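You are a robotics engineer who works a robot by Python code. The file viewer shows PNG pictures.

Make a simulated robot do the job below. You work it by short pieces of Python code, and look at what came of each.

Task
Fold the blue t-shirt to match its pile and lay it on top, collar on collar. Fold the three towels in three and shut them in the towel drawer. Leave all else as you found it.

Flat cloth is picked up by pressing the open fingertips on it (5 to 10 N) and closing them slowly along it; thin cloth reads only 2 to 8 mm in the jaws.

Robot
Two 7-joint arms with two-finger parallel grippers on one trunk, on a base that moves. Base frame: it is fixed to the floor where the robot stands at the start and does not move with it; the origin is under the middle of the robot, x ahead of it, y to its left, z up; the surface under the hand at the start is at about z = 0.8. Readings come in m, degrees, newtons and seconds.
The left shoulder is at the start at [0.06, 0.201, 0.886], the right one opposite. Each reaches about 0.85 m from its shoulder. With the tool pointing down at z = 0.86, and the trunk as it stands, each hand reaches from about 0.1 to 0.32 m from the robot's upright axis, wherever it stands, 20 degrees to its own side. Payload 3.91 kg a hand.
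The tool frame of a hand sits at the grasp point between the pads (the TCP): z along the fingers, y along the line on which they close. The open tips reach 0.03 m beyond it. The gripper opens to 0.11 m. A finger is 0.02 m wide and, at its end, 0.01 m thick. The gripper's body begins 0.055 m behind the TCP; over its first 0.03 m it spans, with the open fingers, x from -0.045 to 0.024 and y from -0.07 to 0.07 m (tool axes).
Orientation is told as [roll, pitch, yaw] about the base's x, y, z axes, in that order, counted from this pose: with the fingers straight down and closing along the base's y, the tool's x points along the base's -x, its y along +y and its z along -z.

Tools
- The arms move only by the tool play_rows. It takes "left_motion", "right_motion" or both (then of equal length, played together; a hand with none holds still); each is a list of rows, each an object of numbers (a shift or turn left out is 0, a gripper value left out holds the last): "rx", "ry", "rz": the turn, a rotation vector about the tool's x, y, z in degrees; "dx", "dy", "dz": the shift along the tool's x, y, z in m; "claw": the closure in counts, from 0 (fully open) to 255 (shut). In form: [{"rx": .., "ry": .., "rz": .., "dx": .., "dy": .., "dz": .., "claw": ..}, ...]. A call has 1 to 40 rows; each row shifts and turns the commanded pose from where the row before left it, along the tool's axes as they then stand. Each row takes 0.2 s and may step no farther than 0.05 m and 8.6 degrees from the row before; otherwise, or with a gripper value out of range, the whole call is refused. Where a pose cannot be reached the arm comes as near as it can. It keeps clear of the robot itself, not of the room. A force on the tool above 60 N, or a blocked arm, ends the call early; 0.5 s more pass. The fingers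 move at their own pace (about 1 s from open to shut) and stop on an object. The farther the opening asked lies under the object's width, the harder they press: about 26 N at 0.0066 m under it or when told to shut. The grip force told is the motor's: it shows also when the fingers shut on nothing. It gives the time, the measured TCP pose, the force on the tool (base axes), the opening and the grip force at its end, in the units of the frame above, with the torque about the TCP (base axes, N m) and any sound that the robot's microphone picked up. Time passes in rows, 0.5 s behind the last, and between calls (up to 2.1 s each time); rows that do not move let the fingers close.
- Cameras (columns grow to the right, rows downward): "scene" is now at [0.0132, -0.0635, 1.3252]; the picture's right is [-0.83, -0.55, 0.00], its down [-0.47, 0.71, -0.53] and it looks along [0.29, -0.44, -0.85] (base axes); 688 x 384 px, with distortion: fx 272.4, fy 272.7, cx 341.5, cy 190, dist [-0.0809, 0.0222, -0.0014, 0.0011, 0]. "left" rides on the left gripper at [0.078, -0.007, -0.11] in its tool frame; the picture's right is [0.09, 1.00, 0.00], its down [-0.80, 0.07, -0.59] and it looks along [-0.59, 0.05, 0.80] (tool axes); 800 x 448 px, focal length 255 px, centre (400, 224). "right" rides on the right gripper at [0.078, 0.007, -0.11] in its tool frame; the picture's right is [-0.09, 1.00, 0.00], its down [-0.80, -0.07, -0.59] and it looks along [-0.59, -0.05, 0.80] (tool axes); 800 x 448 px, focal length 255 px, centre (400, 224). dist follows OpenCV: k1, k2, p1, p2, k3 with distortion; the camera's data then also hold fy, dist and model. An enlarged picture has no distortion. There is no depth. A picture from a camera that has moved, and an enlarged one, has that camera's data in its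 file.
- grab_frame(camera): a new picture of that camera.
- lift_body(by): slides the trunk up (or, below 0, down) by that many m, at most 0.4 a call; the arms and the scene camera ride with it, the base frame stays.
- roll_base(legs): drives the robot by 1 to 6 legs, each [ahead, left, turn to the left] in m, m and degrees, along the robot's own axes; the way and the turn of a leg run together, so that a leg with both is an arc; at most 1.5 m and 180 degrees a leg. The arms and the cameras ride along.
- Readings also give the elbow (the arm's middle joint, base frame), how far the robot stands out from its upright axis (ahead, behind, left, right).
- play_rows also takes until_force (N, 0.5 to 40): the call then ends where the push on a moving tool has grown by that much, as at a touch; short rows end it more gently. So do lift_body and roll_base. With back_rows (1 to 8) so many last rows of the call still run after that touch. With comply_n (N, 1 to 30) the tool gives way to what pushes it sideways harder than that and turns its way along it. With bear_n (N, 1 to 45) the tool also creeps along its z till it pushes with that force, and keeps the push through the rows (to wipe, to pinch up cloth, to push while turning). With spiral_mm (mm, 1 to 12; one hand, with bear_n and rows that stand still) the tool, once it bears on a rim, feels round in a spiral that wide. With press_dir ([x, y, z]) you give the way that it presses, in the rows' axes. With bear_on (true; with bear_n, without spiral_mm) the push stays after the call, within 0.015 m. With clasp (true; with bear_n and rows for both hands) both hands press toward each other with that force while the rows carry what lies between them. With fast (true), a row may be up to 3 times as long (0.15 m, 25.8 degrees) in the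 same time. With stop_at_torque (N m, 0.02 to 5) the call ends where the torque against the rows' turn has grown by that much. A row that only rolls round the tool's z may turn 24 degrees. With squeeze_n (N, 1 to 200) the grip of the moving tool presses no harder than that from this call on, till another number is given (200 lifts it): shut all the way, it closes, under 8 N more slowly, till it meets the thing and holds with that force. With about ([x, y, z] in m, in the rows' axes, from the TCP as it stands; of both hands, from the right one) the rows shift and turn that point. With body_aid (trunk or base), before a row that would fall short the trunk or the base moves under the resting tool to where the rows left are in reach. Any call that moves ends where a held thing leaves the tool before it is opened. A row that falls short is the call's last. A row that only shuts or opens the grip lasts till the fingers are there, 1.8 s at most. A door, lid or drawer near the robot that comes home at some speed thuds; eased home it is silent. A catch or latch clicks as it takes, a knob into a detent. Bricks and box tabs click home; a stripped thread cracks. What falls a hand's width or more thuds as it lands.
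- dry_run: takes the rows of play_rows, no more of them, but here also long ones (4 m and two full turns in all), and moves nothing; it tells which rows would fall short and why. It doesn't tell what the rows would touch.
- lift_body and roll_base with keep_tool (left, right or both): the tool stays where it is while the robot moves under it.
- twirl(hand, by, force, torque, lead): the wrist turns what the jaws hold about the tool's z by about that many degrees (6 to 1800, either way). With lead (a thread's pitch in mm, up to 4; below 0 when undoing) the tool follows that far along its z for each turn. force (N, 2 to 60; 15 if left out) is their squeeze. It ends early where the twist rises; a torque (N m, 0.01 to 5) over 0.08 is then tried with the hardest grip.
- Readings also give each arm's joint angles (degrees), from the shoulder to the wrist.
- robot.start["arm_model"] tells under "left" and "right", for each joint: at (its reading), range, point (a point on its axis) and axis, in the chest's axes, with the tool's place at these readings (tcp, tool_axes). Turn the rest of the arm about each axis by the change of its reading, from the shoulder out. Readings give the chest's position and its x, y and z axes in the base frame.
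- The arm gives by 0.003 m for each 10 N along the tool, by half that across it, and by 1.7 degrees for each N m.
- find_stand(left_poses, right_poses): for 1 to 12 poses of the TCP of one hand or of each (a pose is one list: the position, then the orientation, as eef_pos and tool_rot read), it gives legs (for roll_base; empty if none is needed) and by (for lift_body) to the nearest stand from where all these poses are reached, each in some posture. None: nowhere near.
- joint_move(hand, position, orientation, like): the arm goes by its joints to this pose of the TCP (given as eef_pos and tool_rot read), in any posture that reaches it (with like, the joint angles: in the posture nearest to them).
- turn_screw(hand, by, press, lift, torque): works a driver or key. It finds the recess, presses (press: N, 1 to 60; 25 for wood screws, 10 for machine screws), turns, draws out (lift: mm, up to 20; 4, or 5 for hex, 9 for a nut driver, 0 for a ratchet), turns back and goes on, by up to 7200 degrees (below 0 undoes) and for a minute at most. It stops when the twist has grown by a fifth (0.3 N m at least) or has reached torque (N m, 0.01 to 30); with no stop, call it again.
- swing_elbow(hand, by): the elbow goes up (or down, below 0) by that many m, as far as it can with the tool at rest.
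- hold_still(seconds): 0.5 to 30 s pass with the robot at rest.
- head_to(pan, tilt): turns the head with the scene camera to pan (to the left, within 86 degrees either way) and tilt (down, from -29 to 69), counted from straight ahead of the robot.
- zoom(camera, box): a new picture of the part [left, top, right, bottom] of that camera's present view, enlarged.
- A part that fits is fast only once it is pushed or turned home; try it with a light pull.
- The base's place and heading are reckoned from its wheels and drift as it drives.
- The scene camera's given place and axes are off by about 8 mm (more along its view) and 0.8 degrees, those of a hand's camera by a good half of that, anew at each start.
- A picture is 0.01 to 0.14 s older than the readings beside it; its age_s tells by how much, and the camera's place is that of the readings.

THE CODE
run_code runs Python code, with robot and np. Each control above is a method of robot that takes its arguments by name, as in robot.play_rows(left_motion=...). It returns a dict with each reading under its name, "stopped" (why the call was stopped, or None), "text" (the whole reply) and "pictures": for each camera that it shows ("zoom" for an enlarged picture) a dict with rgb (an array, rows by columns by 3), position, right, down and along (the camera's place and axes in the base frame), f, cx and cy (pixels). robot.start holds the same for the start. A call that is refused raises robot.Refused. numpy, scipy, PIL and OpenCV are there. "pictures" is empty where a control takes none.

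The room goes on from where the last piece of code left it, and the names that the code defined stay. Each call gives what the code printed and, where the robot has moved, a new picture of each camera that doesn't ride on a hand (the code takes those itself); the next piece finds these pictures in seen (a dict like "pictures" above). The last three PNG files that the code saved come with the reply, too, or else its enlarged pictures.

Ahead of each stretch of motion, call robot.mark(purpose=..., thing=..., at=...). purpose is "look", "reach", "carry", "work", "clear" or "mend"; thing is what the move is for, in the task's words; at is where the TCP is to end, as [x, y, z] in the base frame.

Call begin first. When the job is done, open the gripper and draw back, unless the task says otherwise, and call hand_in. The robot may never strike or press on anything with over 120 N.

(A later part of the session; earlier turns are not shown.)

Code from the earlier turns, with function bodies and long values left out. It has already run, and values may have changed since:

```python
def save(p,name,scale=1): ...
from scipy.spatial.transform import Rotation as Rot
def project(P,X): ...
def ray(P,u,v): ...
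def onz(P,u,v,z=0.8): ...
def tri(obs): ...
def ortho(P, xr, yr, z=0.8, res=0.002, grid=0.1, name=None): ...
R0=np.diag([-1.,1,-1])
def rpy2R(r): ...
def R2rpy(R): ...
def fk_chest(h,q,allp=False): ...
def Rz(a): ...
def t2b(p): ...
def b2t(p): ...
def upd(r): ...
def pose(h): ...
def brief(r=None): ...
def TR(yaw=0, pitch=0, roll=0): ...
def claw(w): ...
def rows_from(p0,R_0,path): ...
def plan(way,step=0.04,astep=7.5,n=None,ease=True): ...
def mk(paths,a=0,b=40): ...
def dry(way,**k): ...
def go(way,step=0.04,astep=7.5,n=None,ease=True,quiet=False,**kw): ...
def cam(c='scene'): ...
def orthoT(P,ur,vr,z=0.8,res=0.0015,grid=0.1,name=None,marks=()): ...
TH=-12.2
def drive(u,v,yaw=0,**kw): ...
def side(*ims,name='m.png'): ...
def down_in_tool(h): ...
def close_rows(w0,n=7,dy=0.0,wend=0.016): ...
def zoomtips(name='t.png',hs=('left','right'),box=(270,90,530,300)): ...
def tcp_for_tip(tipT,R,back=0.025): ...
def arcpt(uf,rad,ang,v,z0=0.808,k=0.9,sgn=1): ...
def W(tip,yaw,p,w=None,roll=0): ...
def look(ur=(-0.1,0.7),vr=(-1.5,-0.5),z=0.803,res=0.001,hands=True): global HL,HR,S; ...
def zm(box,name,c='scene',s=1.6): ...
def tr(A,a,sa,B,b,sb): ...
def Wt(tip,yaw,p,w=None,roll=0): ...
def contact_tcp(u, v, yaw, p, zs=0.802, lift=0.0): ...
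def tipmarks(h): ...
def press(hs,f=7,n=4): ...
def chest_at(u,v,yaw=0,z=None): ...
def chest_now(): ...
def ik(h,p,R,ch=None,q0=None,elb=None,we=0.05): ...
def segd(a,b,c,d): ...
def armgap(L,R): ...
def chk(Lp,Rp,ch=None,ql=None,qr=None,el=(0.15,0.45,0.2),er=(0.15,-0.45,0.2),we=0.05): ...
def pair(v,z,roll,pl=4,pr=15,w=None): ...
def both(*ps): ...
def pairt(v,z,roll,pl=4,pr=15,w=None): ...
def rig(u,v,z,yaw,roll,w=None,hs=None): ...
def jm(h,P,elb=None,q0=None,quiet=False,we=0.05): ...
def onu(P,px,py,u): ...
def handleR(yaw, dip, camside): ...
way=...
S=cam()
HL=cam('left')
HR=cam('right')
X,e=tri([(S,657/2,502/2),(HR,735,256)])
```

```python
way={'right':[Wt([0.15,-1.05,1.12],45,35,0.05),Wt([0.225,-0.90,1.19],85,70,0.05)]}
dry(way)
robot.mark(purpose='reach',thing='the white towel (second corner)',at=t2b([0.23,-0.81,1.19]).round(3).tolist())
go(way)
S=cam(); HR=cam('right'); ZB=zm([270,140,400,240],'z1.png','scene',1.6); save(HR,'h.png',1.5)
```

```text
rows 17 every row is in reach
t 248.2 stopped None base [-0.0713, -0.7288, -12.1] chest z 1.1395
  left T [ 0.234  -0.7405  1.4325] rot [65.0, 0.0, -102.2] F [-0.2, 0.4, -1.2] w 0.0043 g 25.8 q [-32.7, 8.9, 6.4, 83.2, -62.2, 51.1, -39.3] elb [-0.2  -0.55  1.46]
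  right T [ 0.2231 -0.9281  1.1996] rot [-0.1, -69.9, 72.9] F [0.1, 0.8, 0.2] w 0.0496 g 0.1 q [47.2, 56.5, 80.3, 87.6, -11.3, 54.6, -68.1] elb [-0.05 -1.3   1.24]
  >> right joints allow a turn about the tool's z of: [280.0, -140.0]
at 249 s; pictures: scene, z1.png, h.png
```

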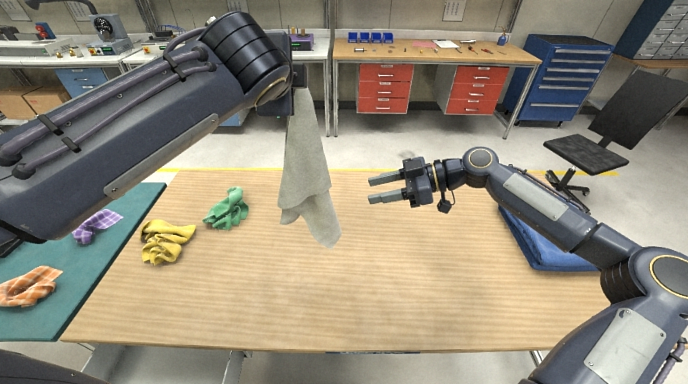

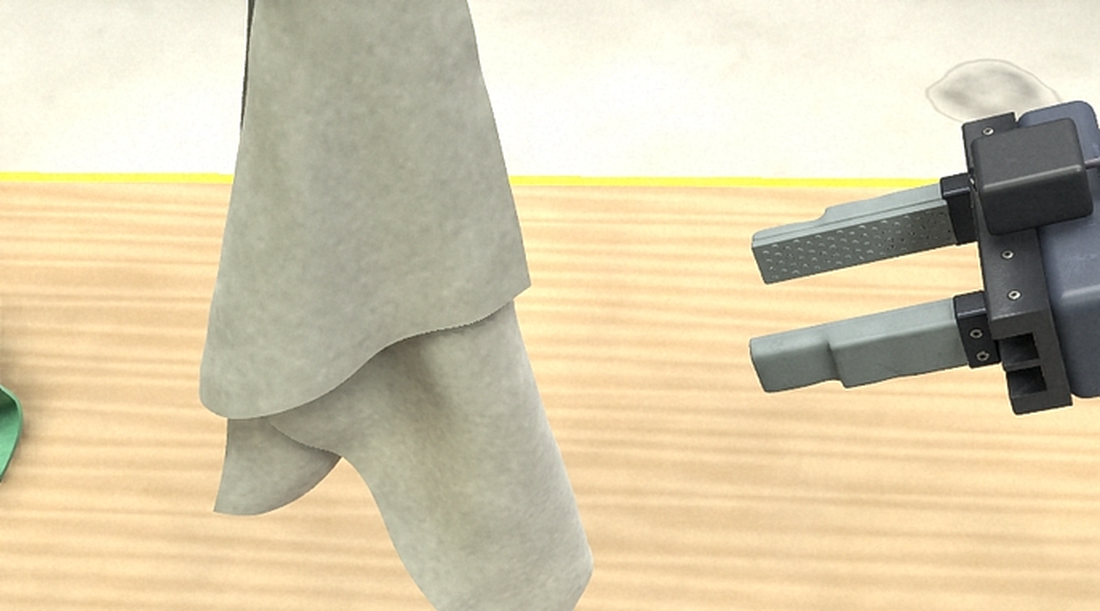

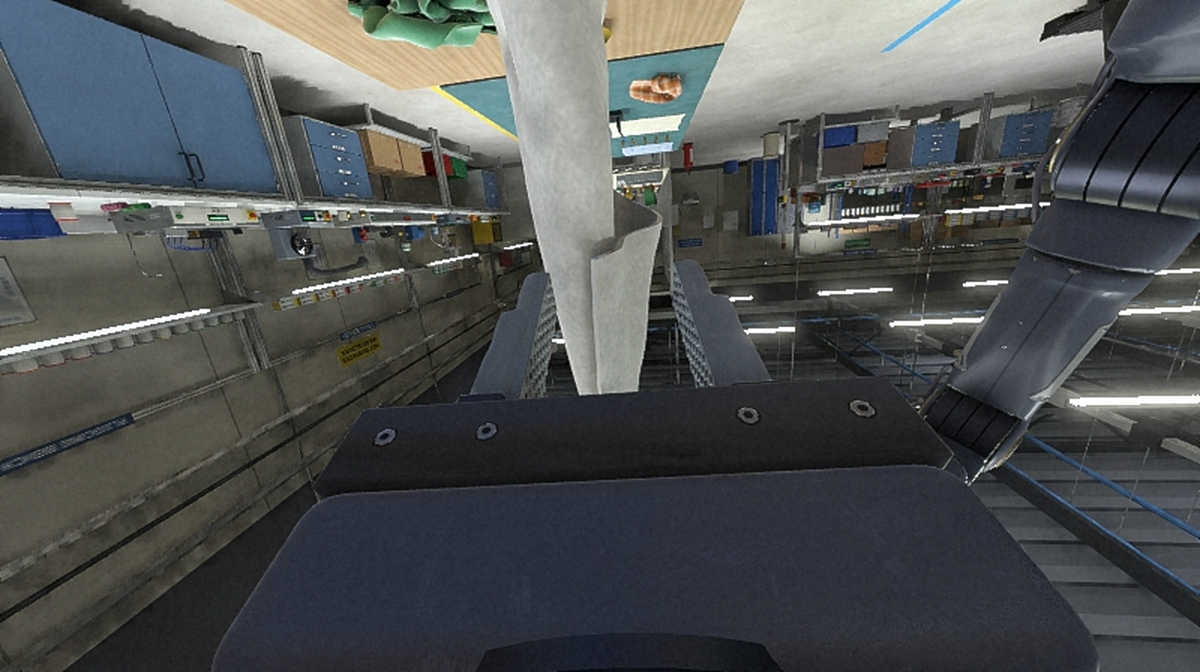

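```python
ZA=zm([320,90,480,230],'z2.png','right',1.6)
B=tr(HR,(592,260),1.5,ZB,(530,287),1.6)
tr(HR,(621,239),1.5,ZB,(465,323),1.6)
tr(HR,(660,222),1.5,ZB,(375,352),1.6)
def onv(P,px,py,v):
    o=b2t(P['position']); d=Rz(TH).T@ray(P,px,py); return o+d*(v-o[1])/d[1]
for v in(-0.80,-0.78): print(v,[onv(HR,p[0]/1.5,p[1]/1.5,v).round(3) for p in[(612,225),(537,240),(610,150),(522,150)]])
for u in (0.24,0.26,0.28): print(u,[onu(ZB,p[0]/1.6,p[1]/1.6,u).round(3) for p in[(513,302),(545,440),(590,555)]])
```

```text
[ 0.2387 -0.8182  1.1856] [0.0019 0.0019]
[ 0.2234 -0.7934  1.1774] [0.0007 0.0007]
[ 0.201  -0.7614  1.1739] [0.0076 0.0076]
-0.8 [array([ 0.228, -0.8  ,  1.167]), array([ 0.279, -0.8  ,  1.173]), array([ 0.226, -0.8  ,  1.123]), array([ 0.281, -0.8  ,  1.117])]
-0.78 [array([ 0.229, -0.78 ,  1.167]), array([ 0.284, -0.78 ,  1.173]), array([ 0.227, -0.78 ,  1.12 ]), array([ 0.287, -0.78 ,  1.114])]
0.24 [array([ 0.24 , -0.811,  1.174]), array([ 0.24 , -0.822,  1.096]), array([ 0.24 , -0.841,  1.021])]
0.26 [array([ 0.26 , -0.81 ,  1.156]), array([ 0.26 , -0.821,  1.075]), array([ 0.26 , -0.841,  0.997])]
0.28 [array([ 0.28 , -0.808,  1.138]), array([ 0.28 , -0.82 ,  1.054]), array([ 0.28 , -0.84 ,  0.972])]
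at 249 s; pictures: z2.png
```

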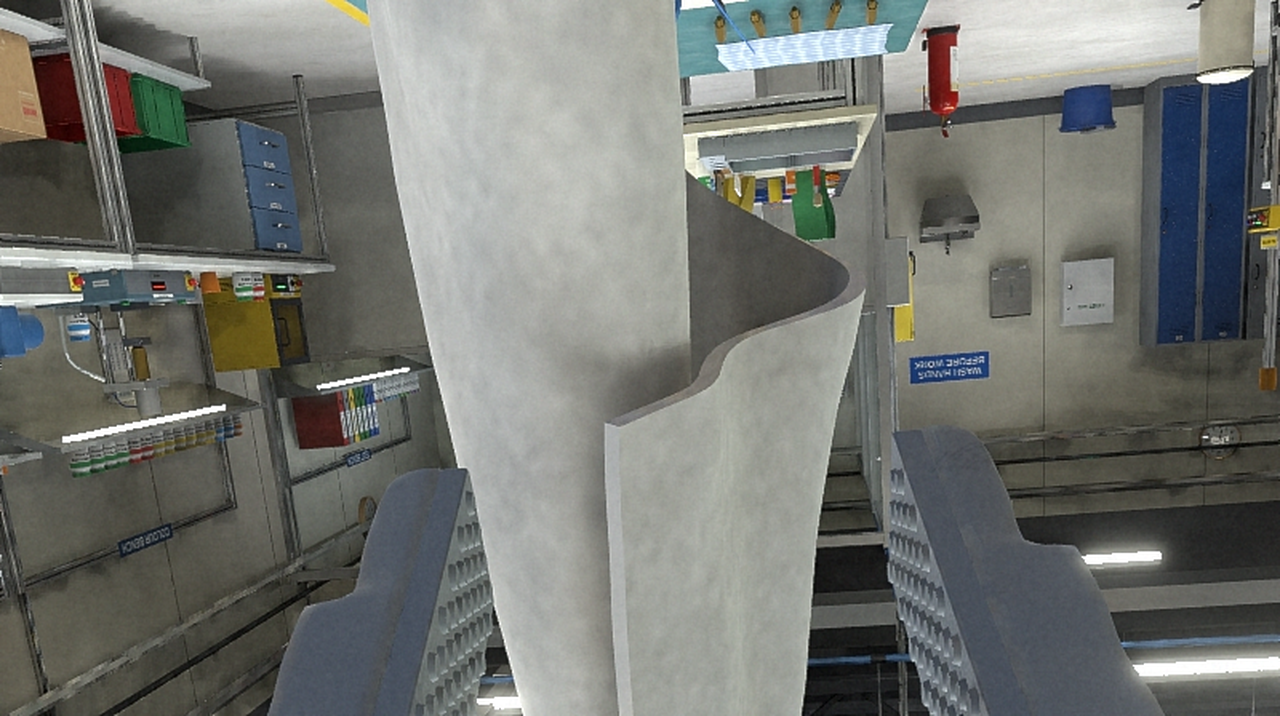

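```python
Rg=TR(115,70); zg=Rz(TH).T@Rg[:,2]; tip=np.array([0.2185,-0.807,1.193])
way={'right':[Wt(tip-zg*0.035,115,70,0.035)]}
dry({'right':way['right']+[Wt(tip,115,70)]})
go(way,step=0.02,astep=6)
ZA=zm([320,90,480,230],'z2.png','right',1.2); ZB=zm([290,150,390,230],'z1.png','scene',1.4)
```

```text
rows 6 every row is in reach
t 250.5 stopped None base [-0.0713, -0.7288, -12.1] chest z 1.1395
  left T [ 0.2339 -0.7401  1.4326] rot [65.0, 0.0, -102.2] F [-0.3, 0.2, -1.2] w 0.0043 g 25.9 q [-32.7, 8.8, 6.4, 83.2, -62.2, 51.1, -39.3] elb [-0.2  -0.55  1.46]
  right T [ 0.2444 -0.8618  1.2157] rot [0.0, -70.1, 102.7] F [0.1, 1.3, 0.5] w 0.0347 g 0.1 q [19.6, 68.4, 75.8, 52.9, -12.3, 90.5, -77.1] elb [ 0.06 -1.18  1.22]
  >> right joints allow a turn about the tool's z of: [270.0, -110.0]
at 251 s; pictures: scene, z2.png, z1.png
```

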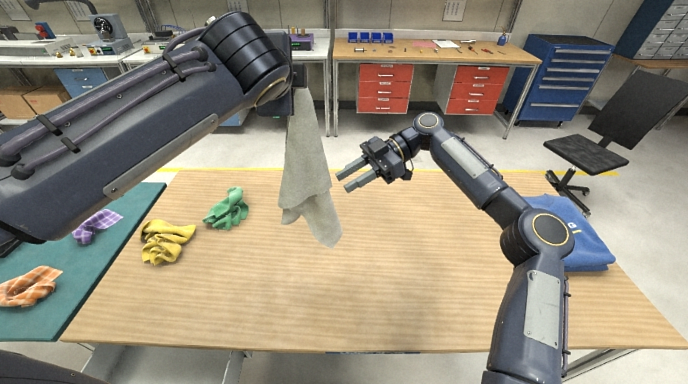

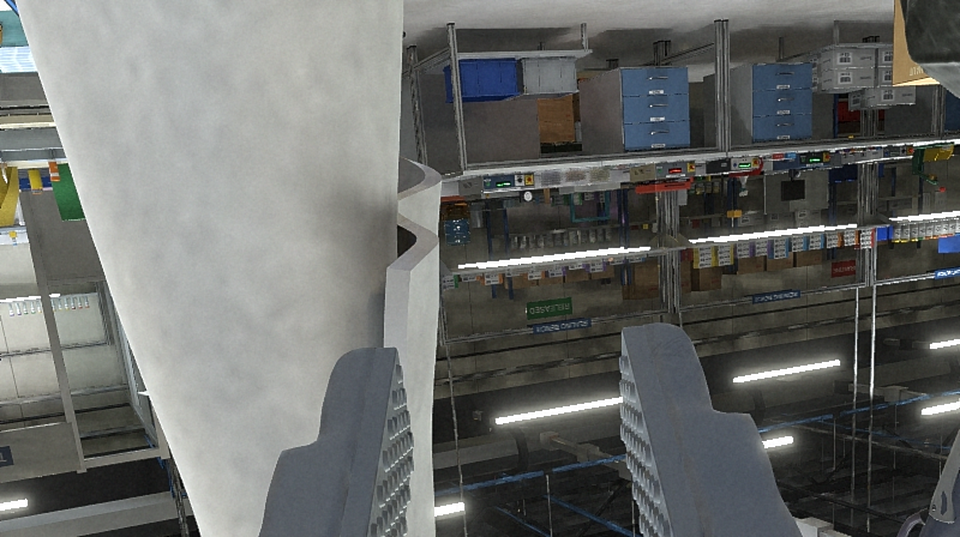

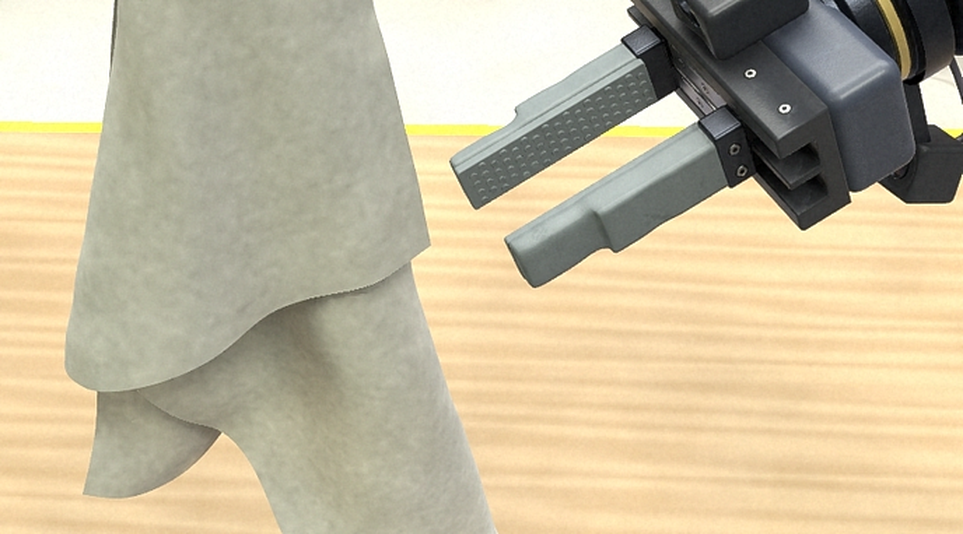

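```python
B=tr(HR,(593,259),1.5,ZA,(398,266),1.2); B2=tr(ZB,(430,244),1.4,ZA,(398,266),1.2)
p,R=pose('right'); bt=R.T@(t2b(B2)-p); print('B in tool',bt.round(4), (R.T@(t2b(B)-p)).round(4))
dy=bt[1]+0.0175-0.009   # corner 9 mm from the far pad
dx=bt[0]-0.011; dz=bt[2]-0.03+0.022
print(dx,dy,dz)
go({'right':[(p+R@np.array([dx,dy,0.003]),R,None),(p+R@np.array([dx,dy,dz]),R,None)]},step=0.01,quiet=True)
Za=zm([320,90,480,230],'z1.png','right',1.0)
r=upd(robot.play_rows(right_motion=[{'claw':255}]*2)); brief()
Zb=zm([320,90,480,230],'z2.png','right',1.0); ZB=zm([290,150,390,230],'z3.png','scene',1.4)
```

```text
[ 0.2392 -0.8189  1.1868] [0.0004 0.0004]
[ 0.2384 -0.8191  1.1864] [0.0011 0.0011]
B in tool [ 0.0135 -0.0125  0.0487] [ 0.0131 -0.0133  0.0486]
0.0025200289573341188 -0.003985648709181978 0.04074995943856639
t 253.8 stopped None base [-0.0713, -0.7288, -12.1] chest z 1.1395
  left T [ 0.2342 -0.7399  1.4325] rot [65.0, 0.0, -102.2] F [-0.4, 0.4, -1.1] w 0.0043 g 26.0 q [-32.7, 8.9, 6.4, 83.2, -62.2, 51.1, -39.3] elb [-0.2  -0.55  1.46]
  right T [ 0.2316 -0.8265  1.1999] rot [0.1, -70.1, 102.5] F [0.0, 1.2, 0.5] w 0.0 g 20.5 q [18.9, 69.5, 74.8, 58.6, -12.6, 83.7, -76.7] elb [ 0.06 -1.18  1.22]
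  >> right joints allow a turn about the tool's z of: [280.0, -110.0]
at 254 s; pictures: scene, z1.png, z2.png, z3.png
```

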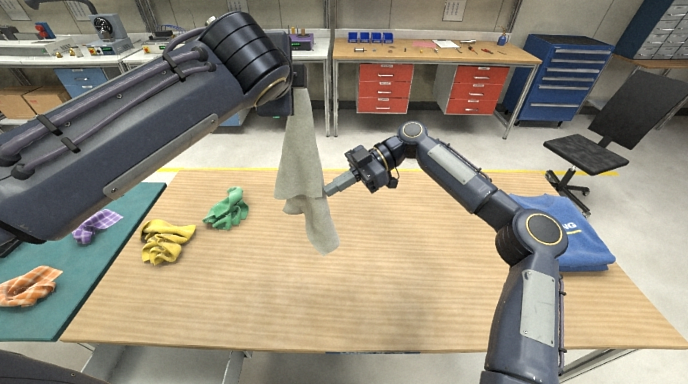

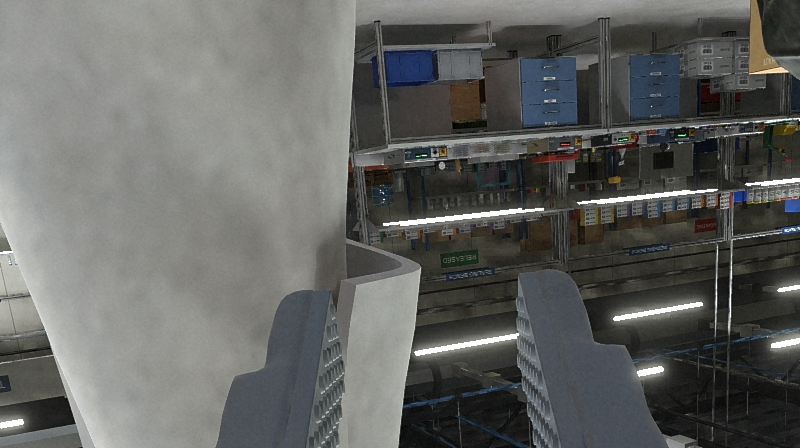

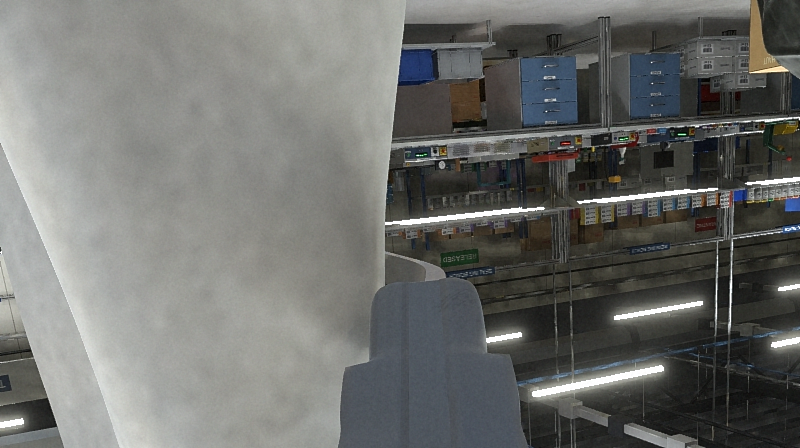

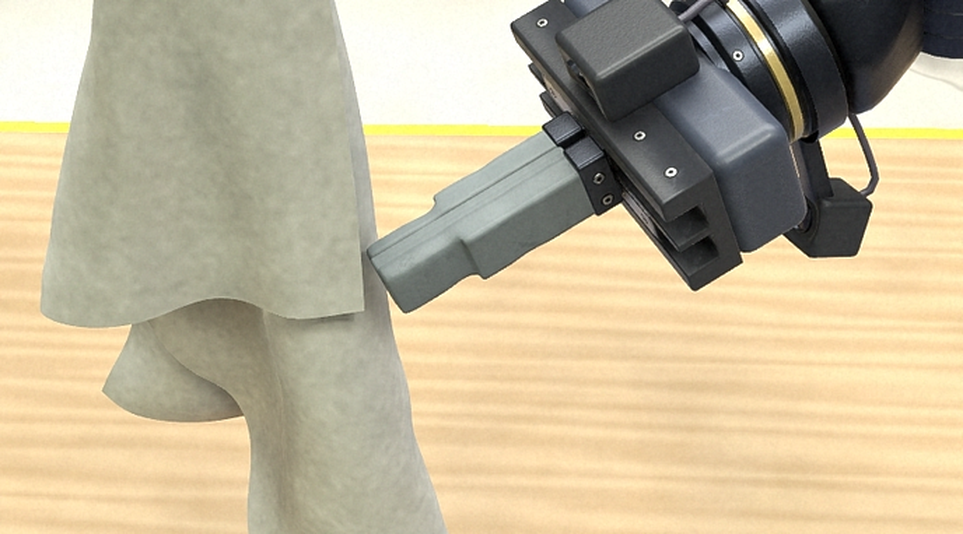

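```python
robot.mark(purpose='mend',thing='the white towel (second corner)',at=t2b([0.225,-0.83,1.19]).round(3).tolist())
way={'right':[Wt([0.228,-0.835,1.185],115,76,0.04),Wt([0.212,-0.84,1.155],115,88,0.04)]}
dry(way)
go(way,step=0.015,astep=5)
S=cam(); HR=cam('right'); ZA=zm([300,90,500,260],'z2.png','right',1.3); ZB=zm([270,150,390,240],'z1.png','scene',1.4)
```

```text
rows 3 every row is in reach
t 256.2 stopped None base [-0.0713, -0.7288, -12.1] chest z 1.1391
  left T [ 0.2341 -0.7403  1.4325] rot [65.0, 0.0, -102.2] F [-0.3, 0.4, -1.2] w 0.0043 g 26.4 q [-32.7, 8.9, 6.5, 83.1, -62.2, 51.2, -39.4] elb [-0.2  -0.55  1.46]
  right T [ 0.2254 -0.8677  1.1554] rot [-0.2, -88.3, 103.0] F [-0.2, 1.7, 0.5] w 0.0399 g 0.1 q [30.5, 80.7, 79.6, 64.4, -6.6, 82.7, -84.2] elb [ 0.05 -1.22  1.13]
  >> right joints allow a turn about the tool's z of: [290.0, -110.0]
at 257 s; pictures: scene, z2.png, z1.png
```

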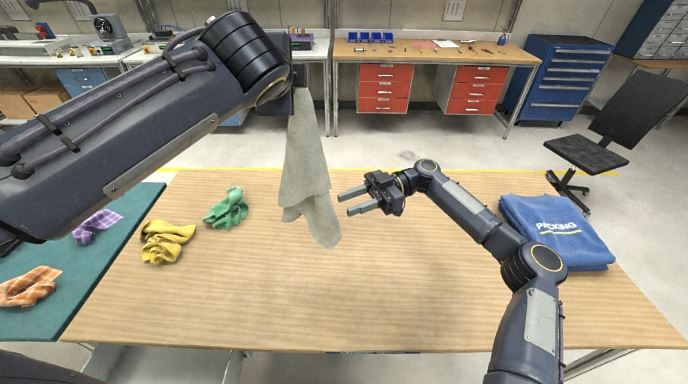

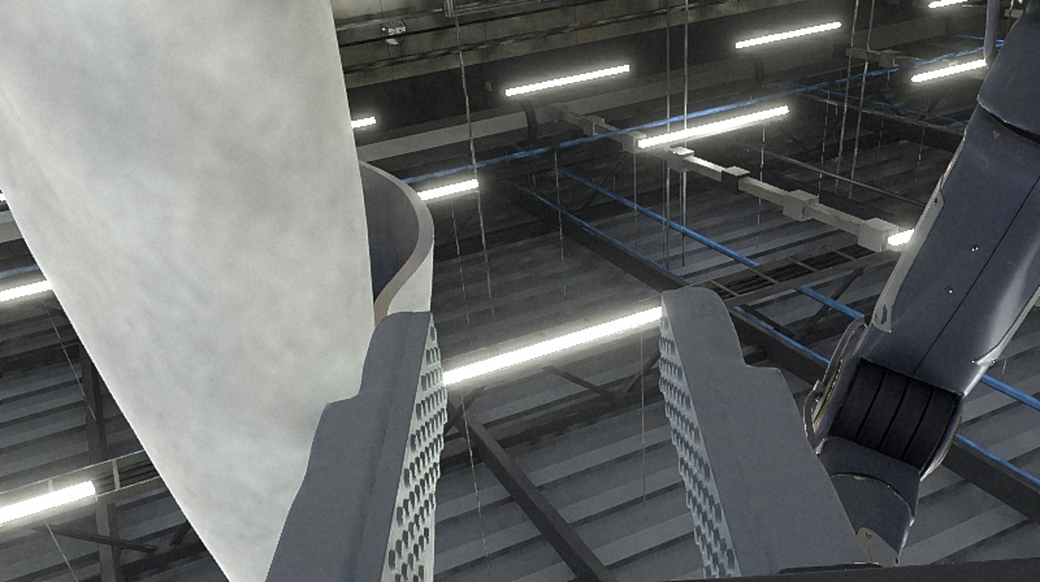

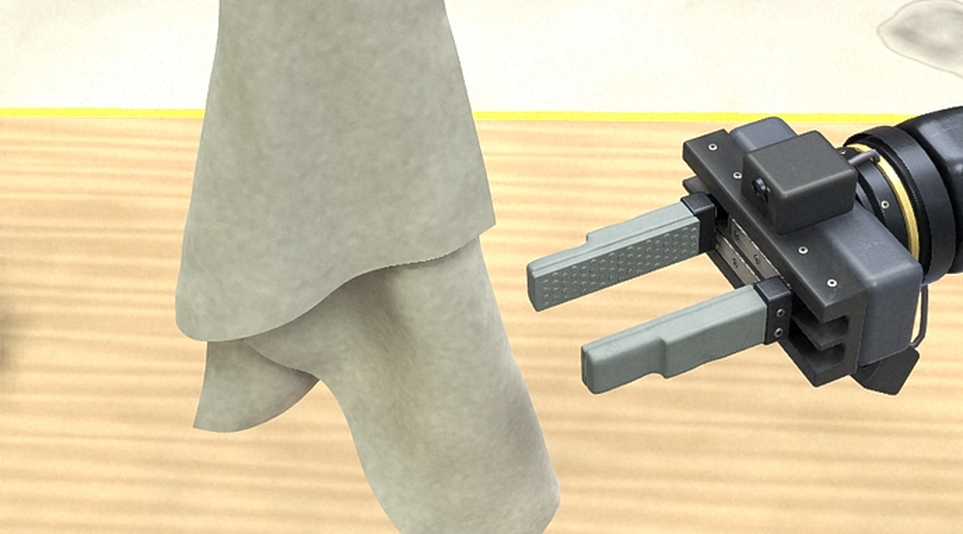

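```python
p,R=pose('right'); bt=R.T@(t2b(B2)-p); print('B in tool',bt.round(4))
dz=bt[2]-0.03+0.032
go({'right':[(p+R@np.array([0,0.003,dz*0.7]),R,None),(p+R@np.array([0,-0.005,dz]),R,None),(p+R@np.array([0,-0.035,dz]),R,None)]},step=0.012)
S=cam(); HR=cam('right'); ZA=zm([300,90,500,280],'z2.png','right',1.3); ZB=zm([270,150,390,240],'z1.png','scene',1.4)
```

```text
B in tool [-0.0321 -0.0323  0.0375]
t 259.8 stopped None base [-0.0713, -0.7288, -12.1] chest z 1.139
  left T [ 0.2341 -0.7399  1.4325] rot [65.0, 0.0, -102.2] F [-0.1, 0.5, -1.0] w 0.0043 g 25.7 q [-32.7, 8.9, 6.5, 83.1, -62.2, 51.2, -39.4] elb [-0.2  -0.55  1.46]
  right T [ 0.2396 -0.8164  1.1545] rot [-0.4, -88.1, 103.4] F [0.1, 2.0, 0.3] w 0.0399 g 0.1 q [22.8, 82.7, 78.1, 58.8, -6.9, 80.6, -84.5] elb [ 0.07 -1.18  1.14]
  >> right joints allow a turn about the tool's z of: [280.0, -100.0]
at 261 s; pictures: scene, z2.png, z1.png
```

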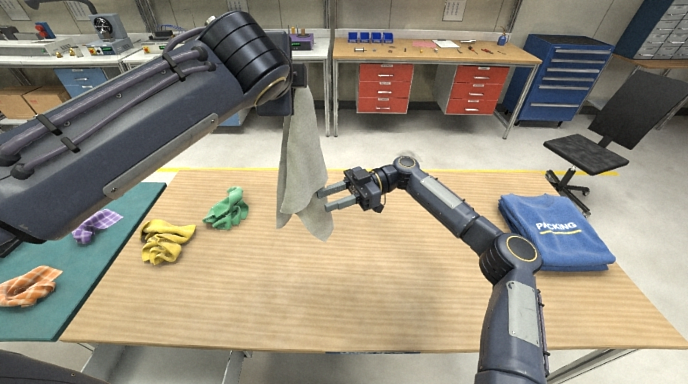

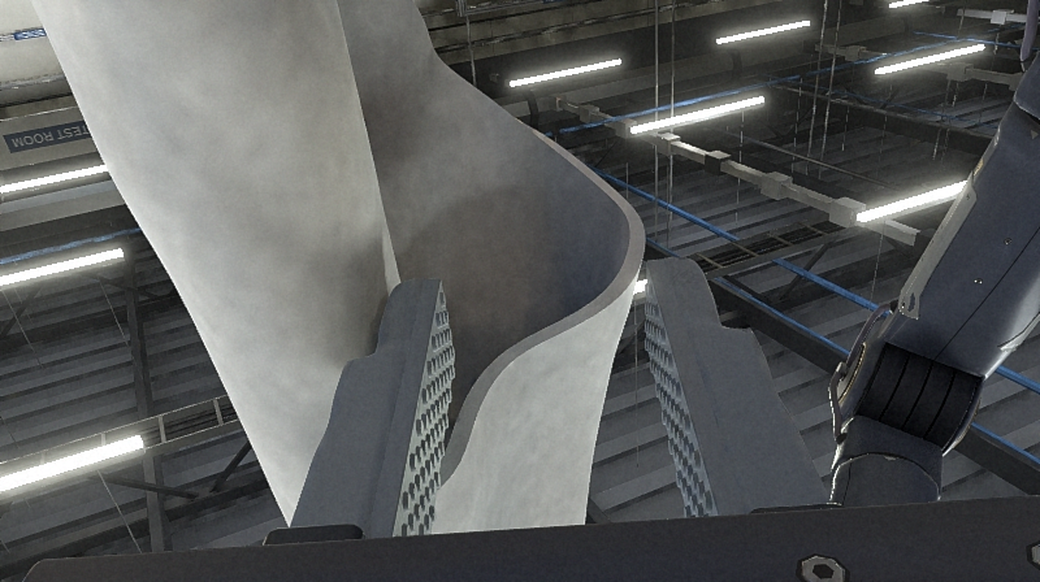

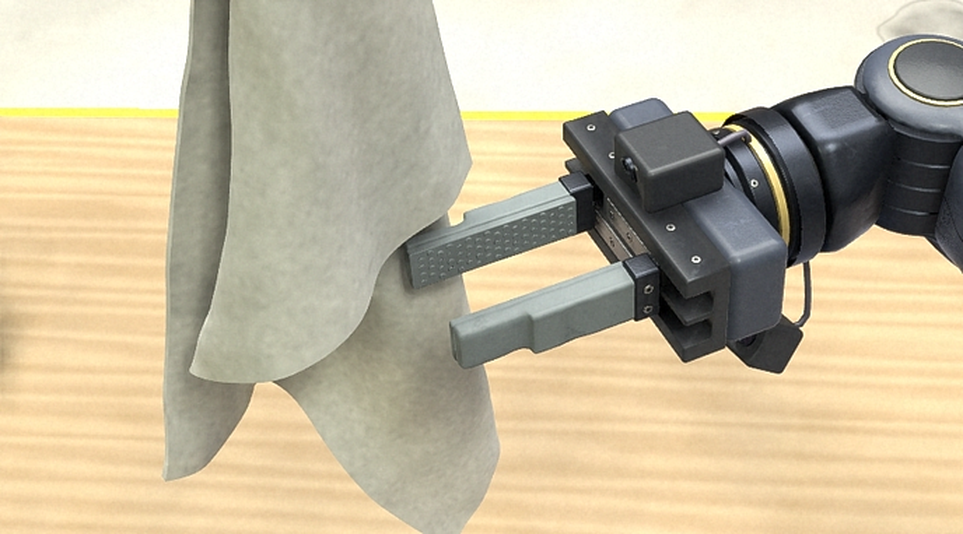

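```python
def curve3d(A,pa,sa,B,pb,sb):
    pb=np.array(pb,float); t=np.linspace(0,len(pb)-1,200); pbi=np.stack([np.interp(t,range(len(pb)),pb[:,k]) for k in (0,1)],1)
    out=[]
    for a in pa:
        res=[tri([(A,a[0]/sa,a[1]/sa),(B,b[0]/sb,b[1]/sb)]) for b in pbi]
        k=int(np.argmin([r[1][0] for r in res])); out.append((res[k][0],res[k][1][0],pbi[k]))
    return out
p,R=pose('right')
for X,e,b in curve3d(ZA,[(445,478),(465,420),(495,362),(545,333),(600,295),(635,235),(590,175)],1.3,ZB,[(471,163),(446,210),(400,245),(378,280),(360,335),(330,365),(290,380),(230,382),(192,372)],1.4):
    print(b2t(X).round(3),(R.T@(X-p)).round(3),round(e,4),b.round())
```

```text
[ 0.252 -0.801  1.181] [-0.027 -0.018  0.008] 0.0001 [451. 201.]
[ 0.243 -0.791  1.176] [-0.022 -0.014  0.021] 0.0 [425. 226.]
[ 0.23  -0.779  1.172] [-0.019 -0.008  0.037] 0.0001 [394. 254.]
[ 0.215 -0.774  1.172] [-0.019  0.004  0.049] 0.0001 [378. 281.]
[ 0.198 -0.77   1.168] [-0.015  0.018  0.059] 0.0001 [365. 318.]
[ 0.157 -0.72   1.179] [-0.029  0.033  0.122] 0.0 [212. 377.]
[ 0.184 -0.741  1.149] [0.003 0.018 0.092] 0.0 [290. 380.]
at 261 s; pictures: none, as the robot has not moved
```

```python
def tipT(h):
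    p,R=pose(h); return b2t(p+R[:,2]*0.03)
tl,trr=tipT('left'),tipT('right'); print(tl,trr)
way={'left':[Wt(tl,-112,0,None,65)],'right':[Wt(trr+[0.002,0.002,0.002],126,98)]}
dry(way,astep=4)
go(way,astep=4)
S=cam(); HR=cam('right'); ZA=zm([300,90,500,280],'z2.png','right',1.3); ZB=zm([270,150,390,240],'z1.png','scene',1.4)
```

```text
[ 0.26124481 -0.73994935  1.41982145] [ 0.22687053 -0.78926645  1.15350537]
rows 7 every row is in reach
t 264.5 stopped None base [-0.0713, -0.7288, -12.1] chest z 1.139
  left T [ 0.2356 -0.7298  1.4324] rot [64.8, -0.3, -123.8] F [-0.1, -0.3, -1.0] w 0.0043 g 26.0 q [-19.3, 4.3, 8.1, 83.2, -23.7, 36.6, -84.3] elb [-0.22 -0.53  1.46]
  right T [ 0.2474 -0.8104  1.1509] rot [-178.9, -82.4, -67.2] F [-0.2, 2.3, 0.3] w 0.0399 g 0.0 q [14.0, 90.0, 79.9, 41.3, -2.2, 98.1, -86.5] elb [ 0.09 -1.12  1.11]
  >> left joints allow a turn about the tool's z of: [90.0, -260.0] | right joints allow a turn about the tool's z of: [280.0, -100.0]
at 265 s; pictures: scene, z2.png, z1.png
```

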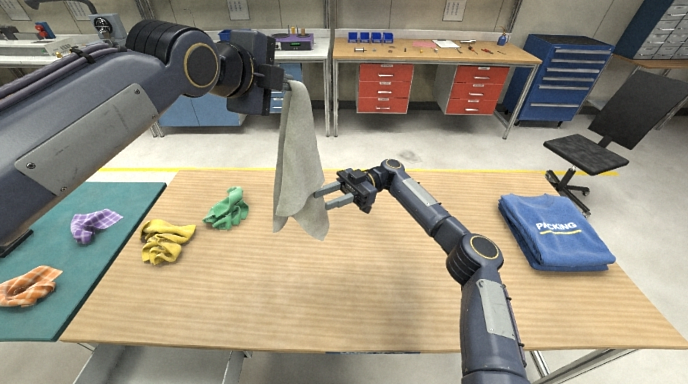

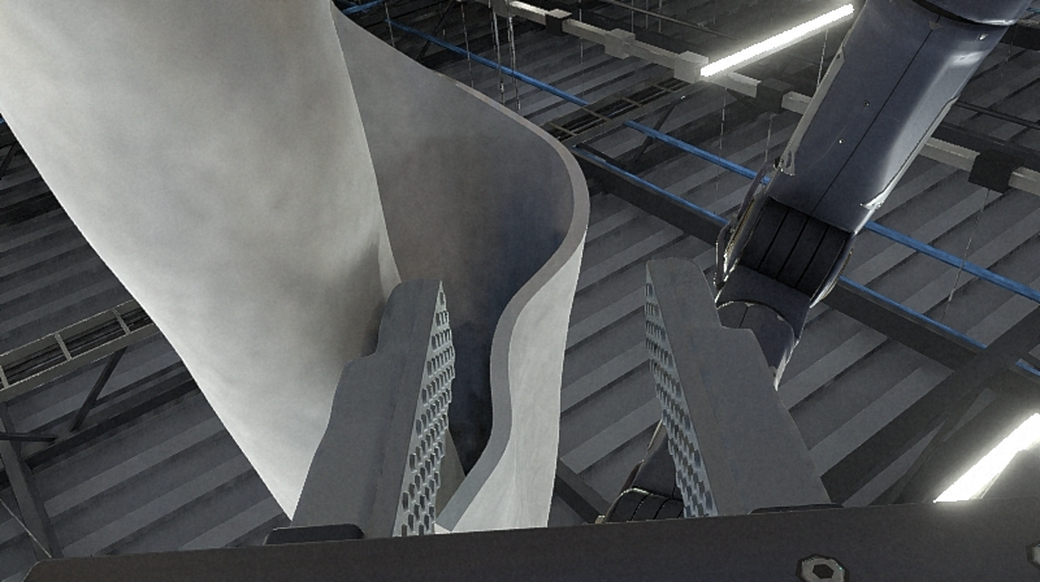

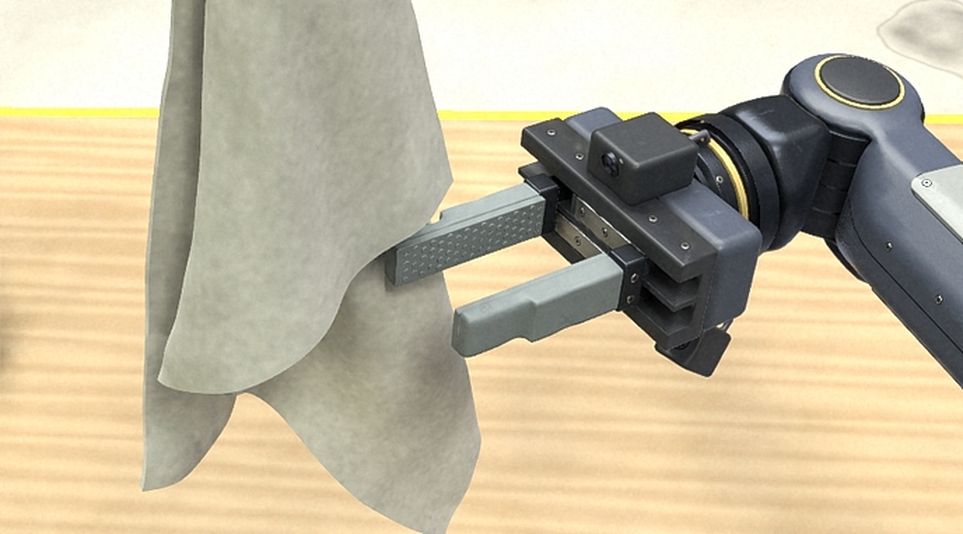

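```python
p,R=pose('right'); trr=tipT('right')
way={'right':[Wt(trr+[0.0,0.0,0.02],127,94),Wt(trr+[0.002,-0.003,0.039],127,84)]}
go(way,step=0.01,astep=4)
ZA=zm([300,90,500,280],'z2.png','right',1.2); ZB=zm([270,150,390,240],'z1.png','scene',1.4)
```

```text
t 266.6 stopped None base [-0.0713, -0.7288, -12.1] chest z 1.1391
  left T [ 0.2354 -0.7297  1.4325] rot [64.8, -0.3, -123.8] F [-0.3, 0.3, -1.3] w 0.0043 g 25.8 q [-19.3, 4.3, 8.1, 83.2, -23.7, 36.6, -84.3] elb [-0.22 -0.53  1.46]
  right T [ 0.2498 -0.8141  1.1978] rot [3.6, -84.3, 111.1] F [-0.1, 2.3, 0.3] w 0.0399 g 0.1 q [8.6, 80.8, 77.0, 35.9, -6.2, 102.6, -82.2] elb [ 0.09 -1.11  1.17]
  >> right joints allow a turn about the tool's z of: [270.0, -100.0]
at 267 s; pictures: scene, z2.png, z1.png
```

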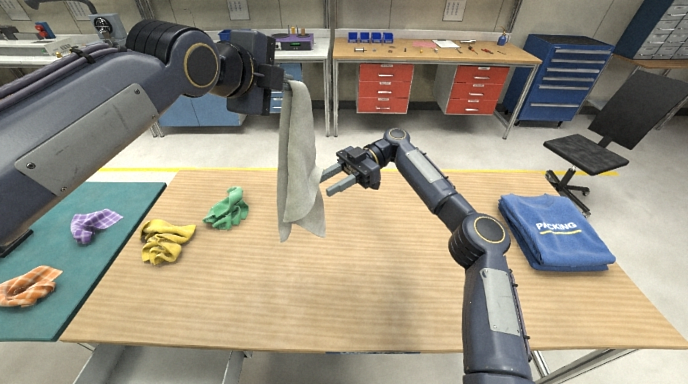

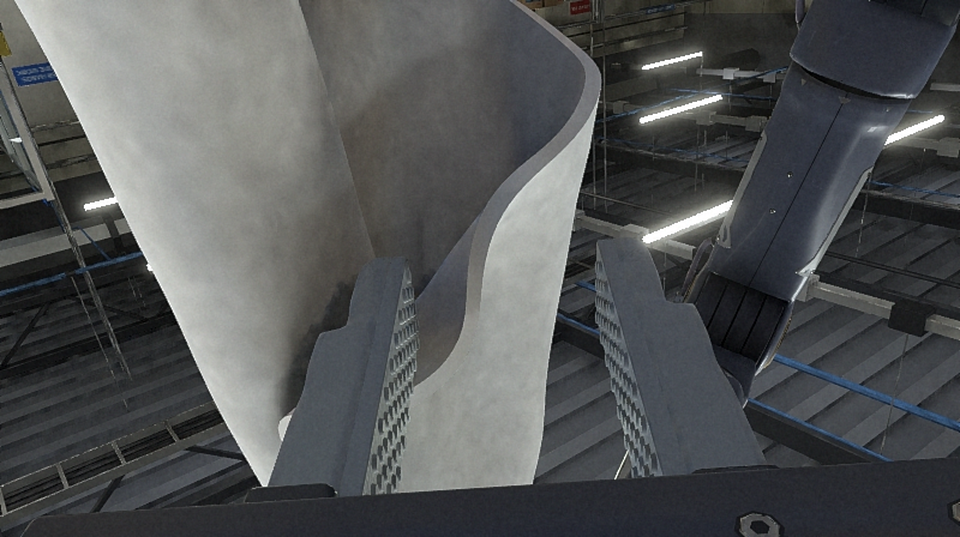

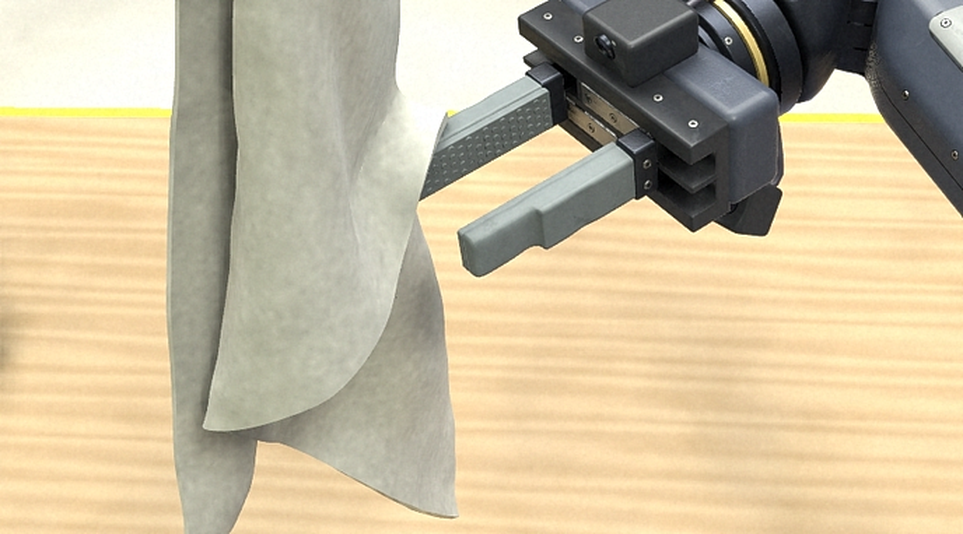

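```python
p,R=pose('right')
piv=np.array([0,-0.02,0.02]); Rr_=R@Rot.from_euler('z',22,degrees=True).as_matrix()
p2=p+R@piv-Rr_@piv+R[:,2]*0.003
go({'right':[(p2,Rr_,None)]},astep=6,quiet=True)
r=upd(robot.play_rows(right_motion=[{'claw':claw(0.026),'dy':-0.005},{'claw':claw(0.014),'dy':-0.004},{'claw':255},{'claw':255}])); brief()
ZA=zm([300,90,500,280],'z2.png','right',1.0); ZB=zm([270,150,390,240],'z1.png','scene',1.4)
```

```text
t 273.5 stopped None base [-0.0713, -0.7288, -12.1] chest z 1.139
  left T [ 0.2355 -0.7297  1.4324] rot [64.8, -0.3, -123.8] F [-0.2, 0.2, -0.8] w 0.0043 g 26.0 q [-19.3, 4.3, 8.1, 83.2, -23.7, 36.6, -84.3] elb [-0.22 -0.53  1.46]
  right T [ 0.2552 -0.8058  1.2017] rot [75.2, -67.1, 38.4] F [-0.1, 2.1, 0.5] w 0.0026 g 26.5 q [5.6, 80.2, 72.6, 31.7, -2.5, 104.1, -61.4] elb [ 0.09 -1.09  1.18]
  >> right joints allow a turn about the tool's z of: [240.0, -120.0]
at 274 s; pictures: scene, z2.png, z1.png
```

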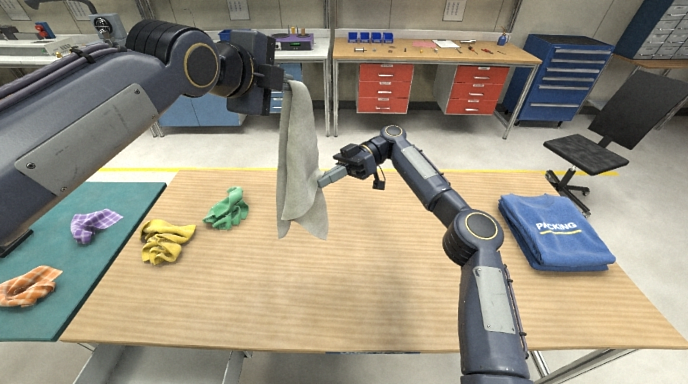

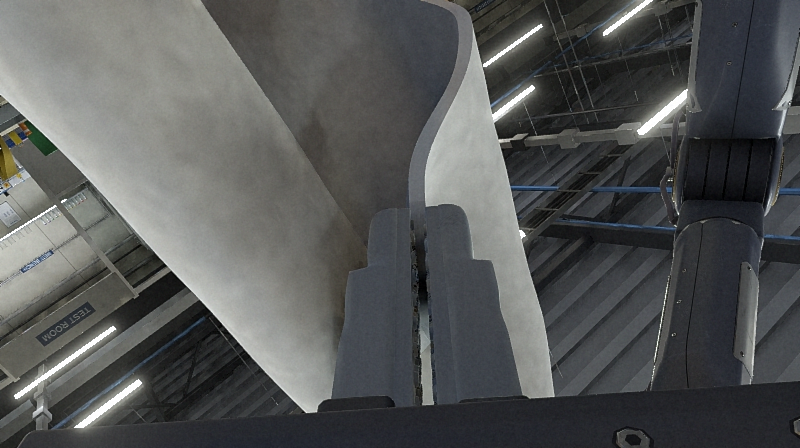

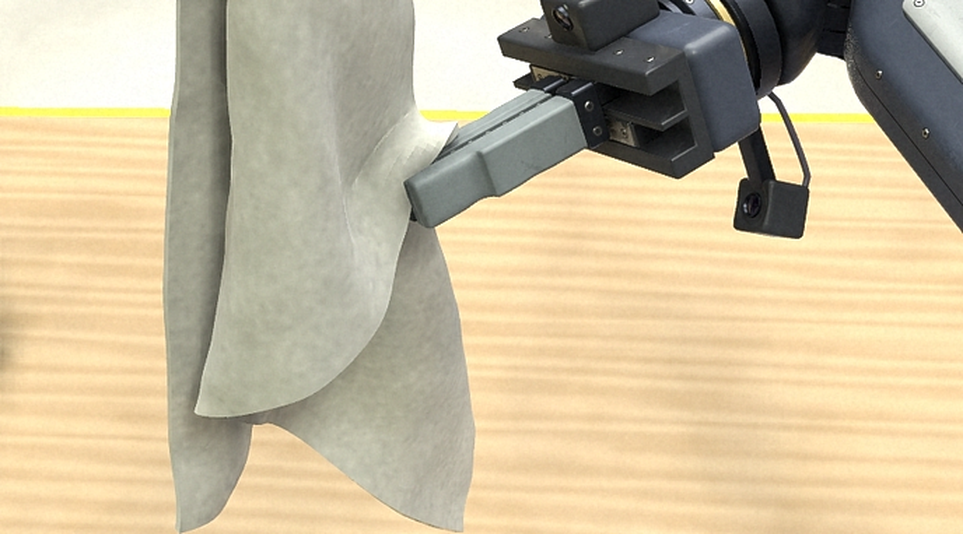

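```python
def Ry(a): return Rot.from_euler('y',a,degrees=True).as_matrix()
def HW(h,tip,tilt,inw=0,w=None,yaw=0):
    # closing along u, camera on the outer side; tilt>0 points away from the robot; inw>0 points toward the other hand
    R=Rz(TH+yaw)@Ry(-tilt)@Rz(-90 if h=='left' else 90)@Ry(-inw)@R0
    return (tcp_for_tip(tip,R,0.03),R,w)
INW={'left':0,'right':30}
def two(u,vc_,z,d,tilt,w=None,du=0): return HW('left',[u+du/2,vc_+d/2,z],tilt,INW['left'],w),HW('right',[u-du/2,vc_-d/2,z],tilt,INW['right'],w)
way={'left':[HW('left',[0.265,-0.735,1.385],58,0),HW('left',[0.28,-0.725,1.33],50,0),HW('left',[0.30,-0.72,1.28],45,0)],
     'right':[Wt([0.24,-0.86,1.205],105,72),HW('right',[0.275,-0.925,1.24],20,50),HW('right',[0.30,-0.955,1.28],45,30)]}
dry(way,step=0.03,astep=6)
robot.mark(purpose='work',thing='the white towel (spread it)',at=way['right'][-1][0].round(3).tolist())
go(way,step=0.03,astep=6)
S=cam(); save(S,'s.png',2); HL=cam('left'); HR=cam('right'); side(HL,HR,name='h.png')
```

```text
rows 19 every row is in reach
t 279.3 stopped None base [-0.0713, -0.7288, -12.1] chest z 1.1387
  left T [ 0.279  -0.7204  1.3015] rot [45.4, 0.1, -102.5] F [-0.2, 0.4, -0.8] w 0.0043 g 26.0 q [-22.9, 18.4, 4.0, 82.6, -45.6, 49.9, -51.4] elb [-0.14 -0.57  1.46]
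  right T [ 0.2811 -0.9696  1.2984] rot [-49.1, -20.9, 100.0] F [0.1, -0.1, 0.0] w 0.0024 g 26.2 q [38.0, 30.6, 73.6, 83.1, -39.6, 46.9, -71.2] elb [-0.1  -1.24  1.38]
  >> left joints allow a turn about the tool's z of: [120.0, -290.0] | right joints allow a turn about the tool's z of: [280.0, -110.0]
at 280 s; pictures: scene, s.png, h.png
```

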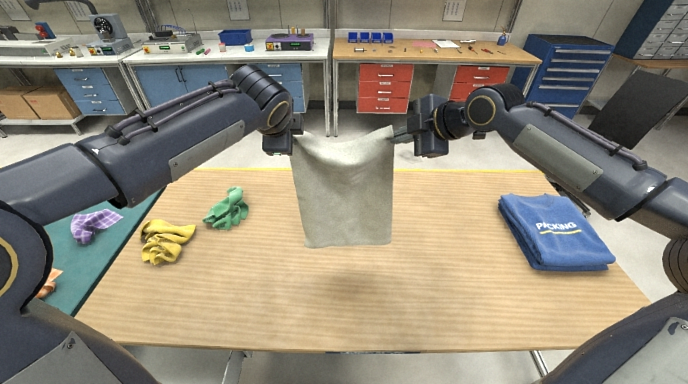

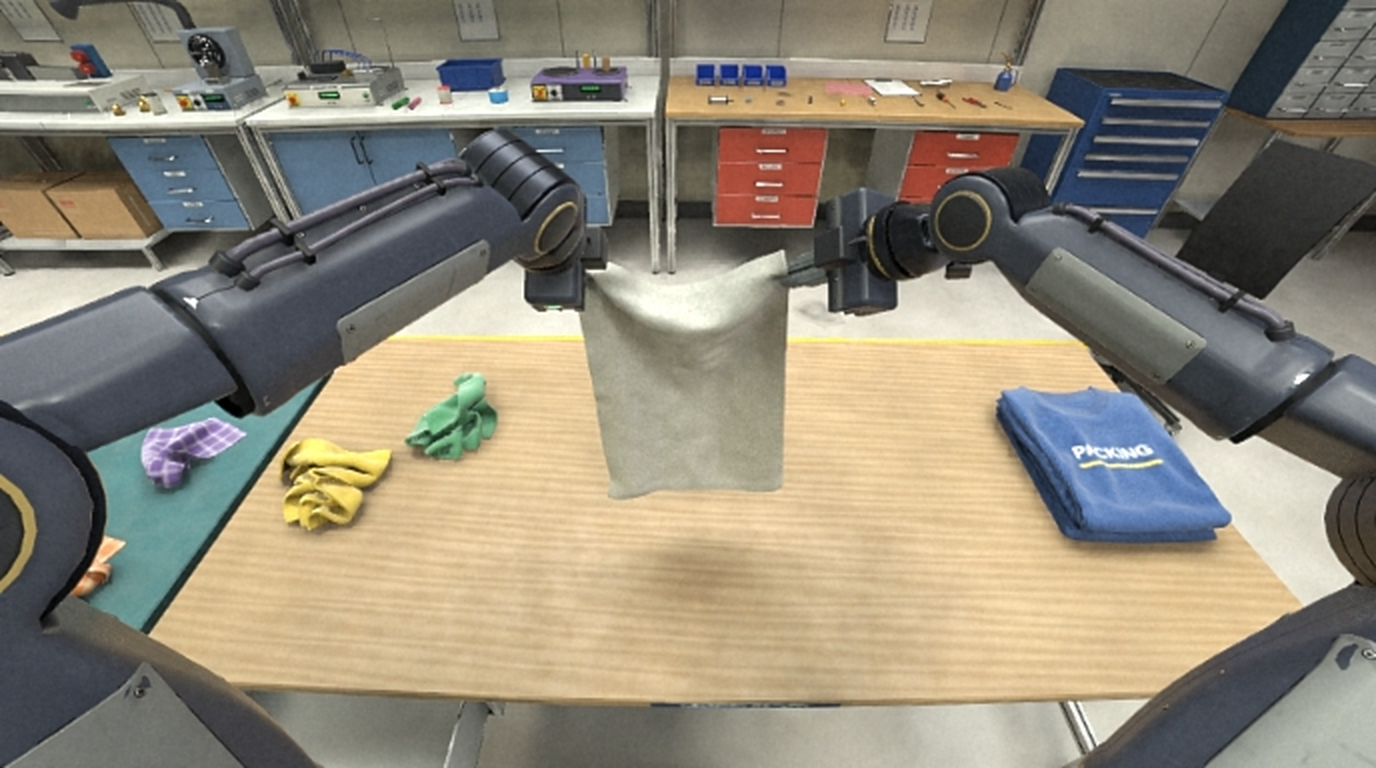

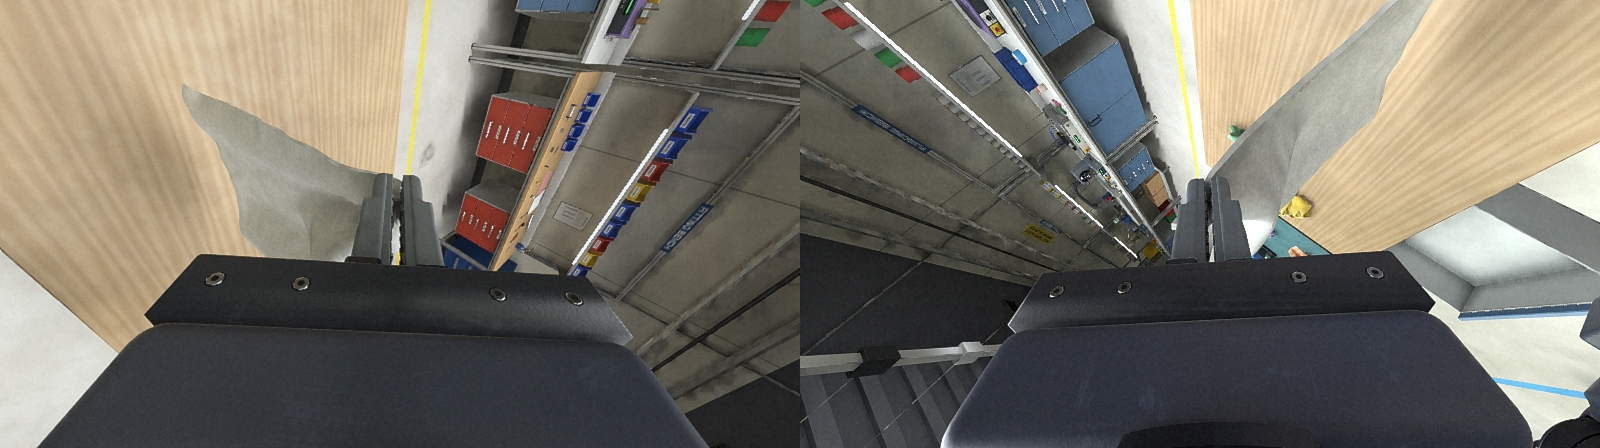

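```python
ZB=zm([280,110,420,260],'z1.png','scene',1.8)
d=tr(HL,(183,86),1,S,(610,498),2)
print([onu(S,p[0]/2,p[1]/2,d[0]).round(3) for p in[(610,498),(782,490),(785,251)]],[onu(S,p[0]/2,p[1]/2,0.31).round(3) for p in[(610,498),(782,490),(785,251)]])
```

```text
[ 0.2718 -0.7238  0.8907] [0.0023 0.0023]
[array([ 0.272, -0.726,  0.893]), array([ 0.272, -0.994,  0.914]), array([ 0.272, -0.947,  1.324])] [array([ 0.31 , -0.717,  0.839]), array([ 0.31 , -1.005,  0.862]), array([ 0.31 , -0.955,  1.303])]
at 281 s; pictures: z1.png
```

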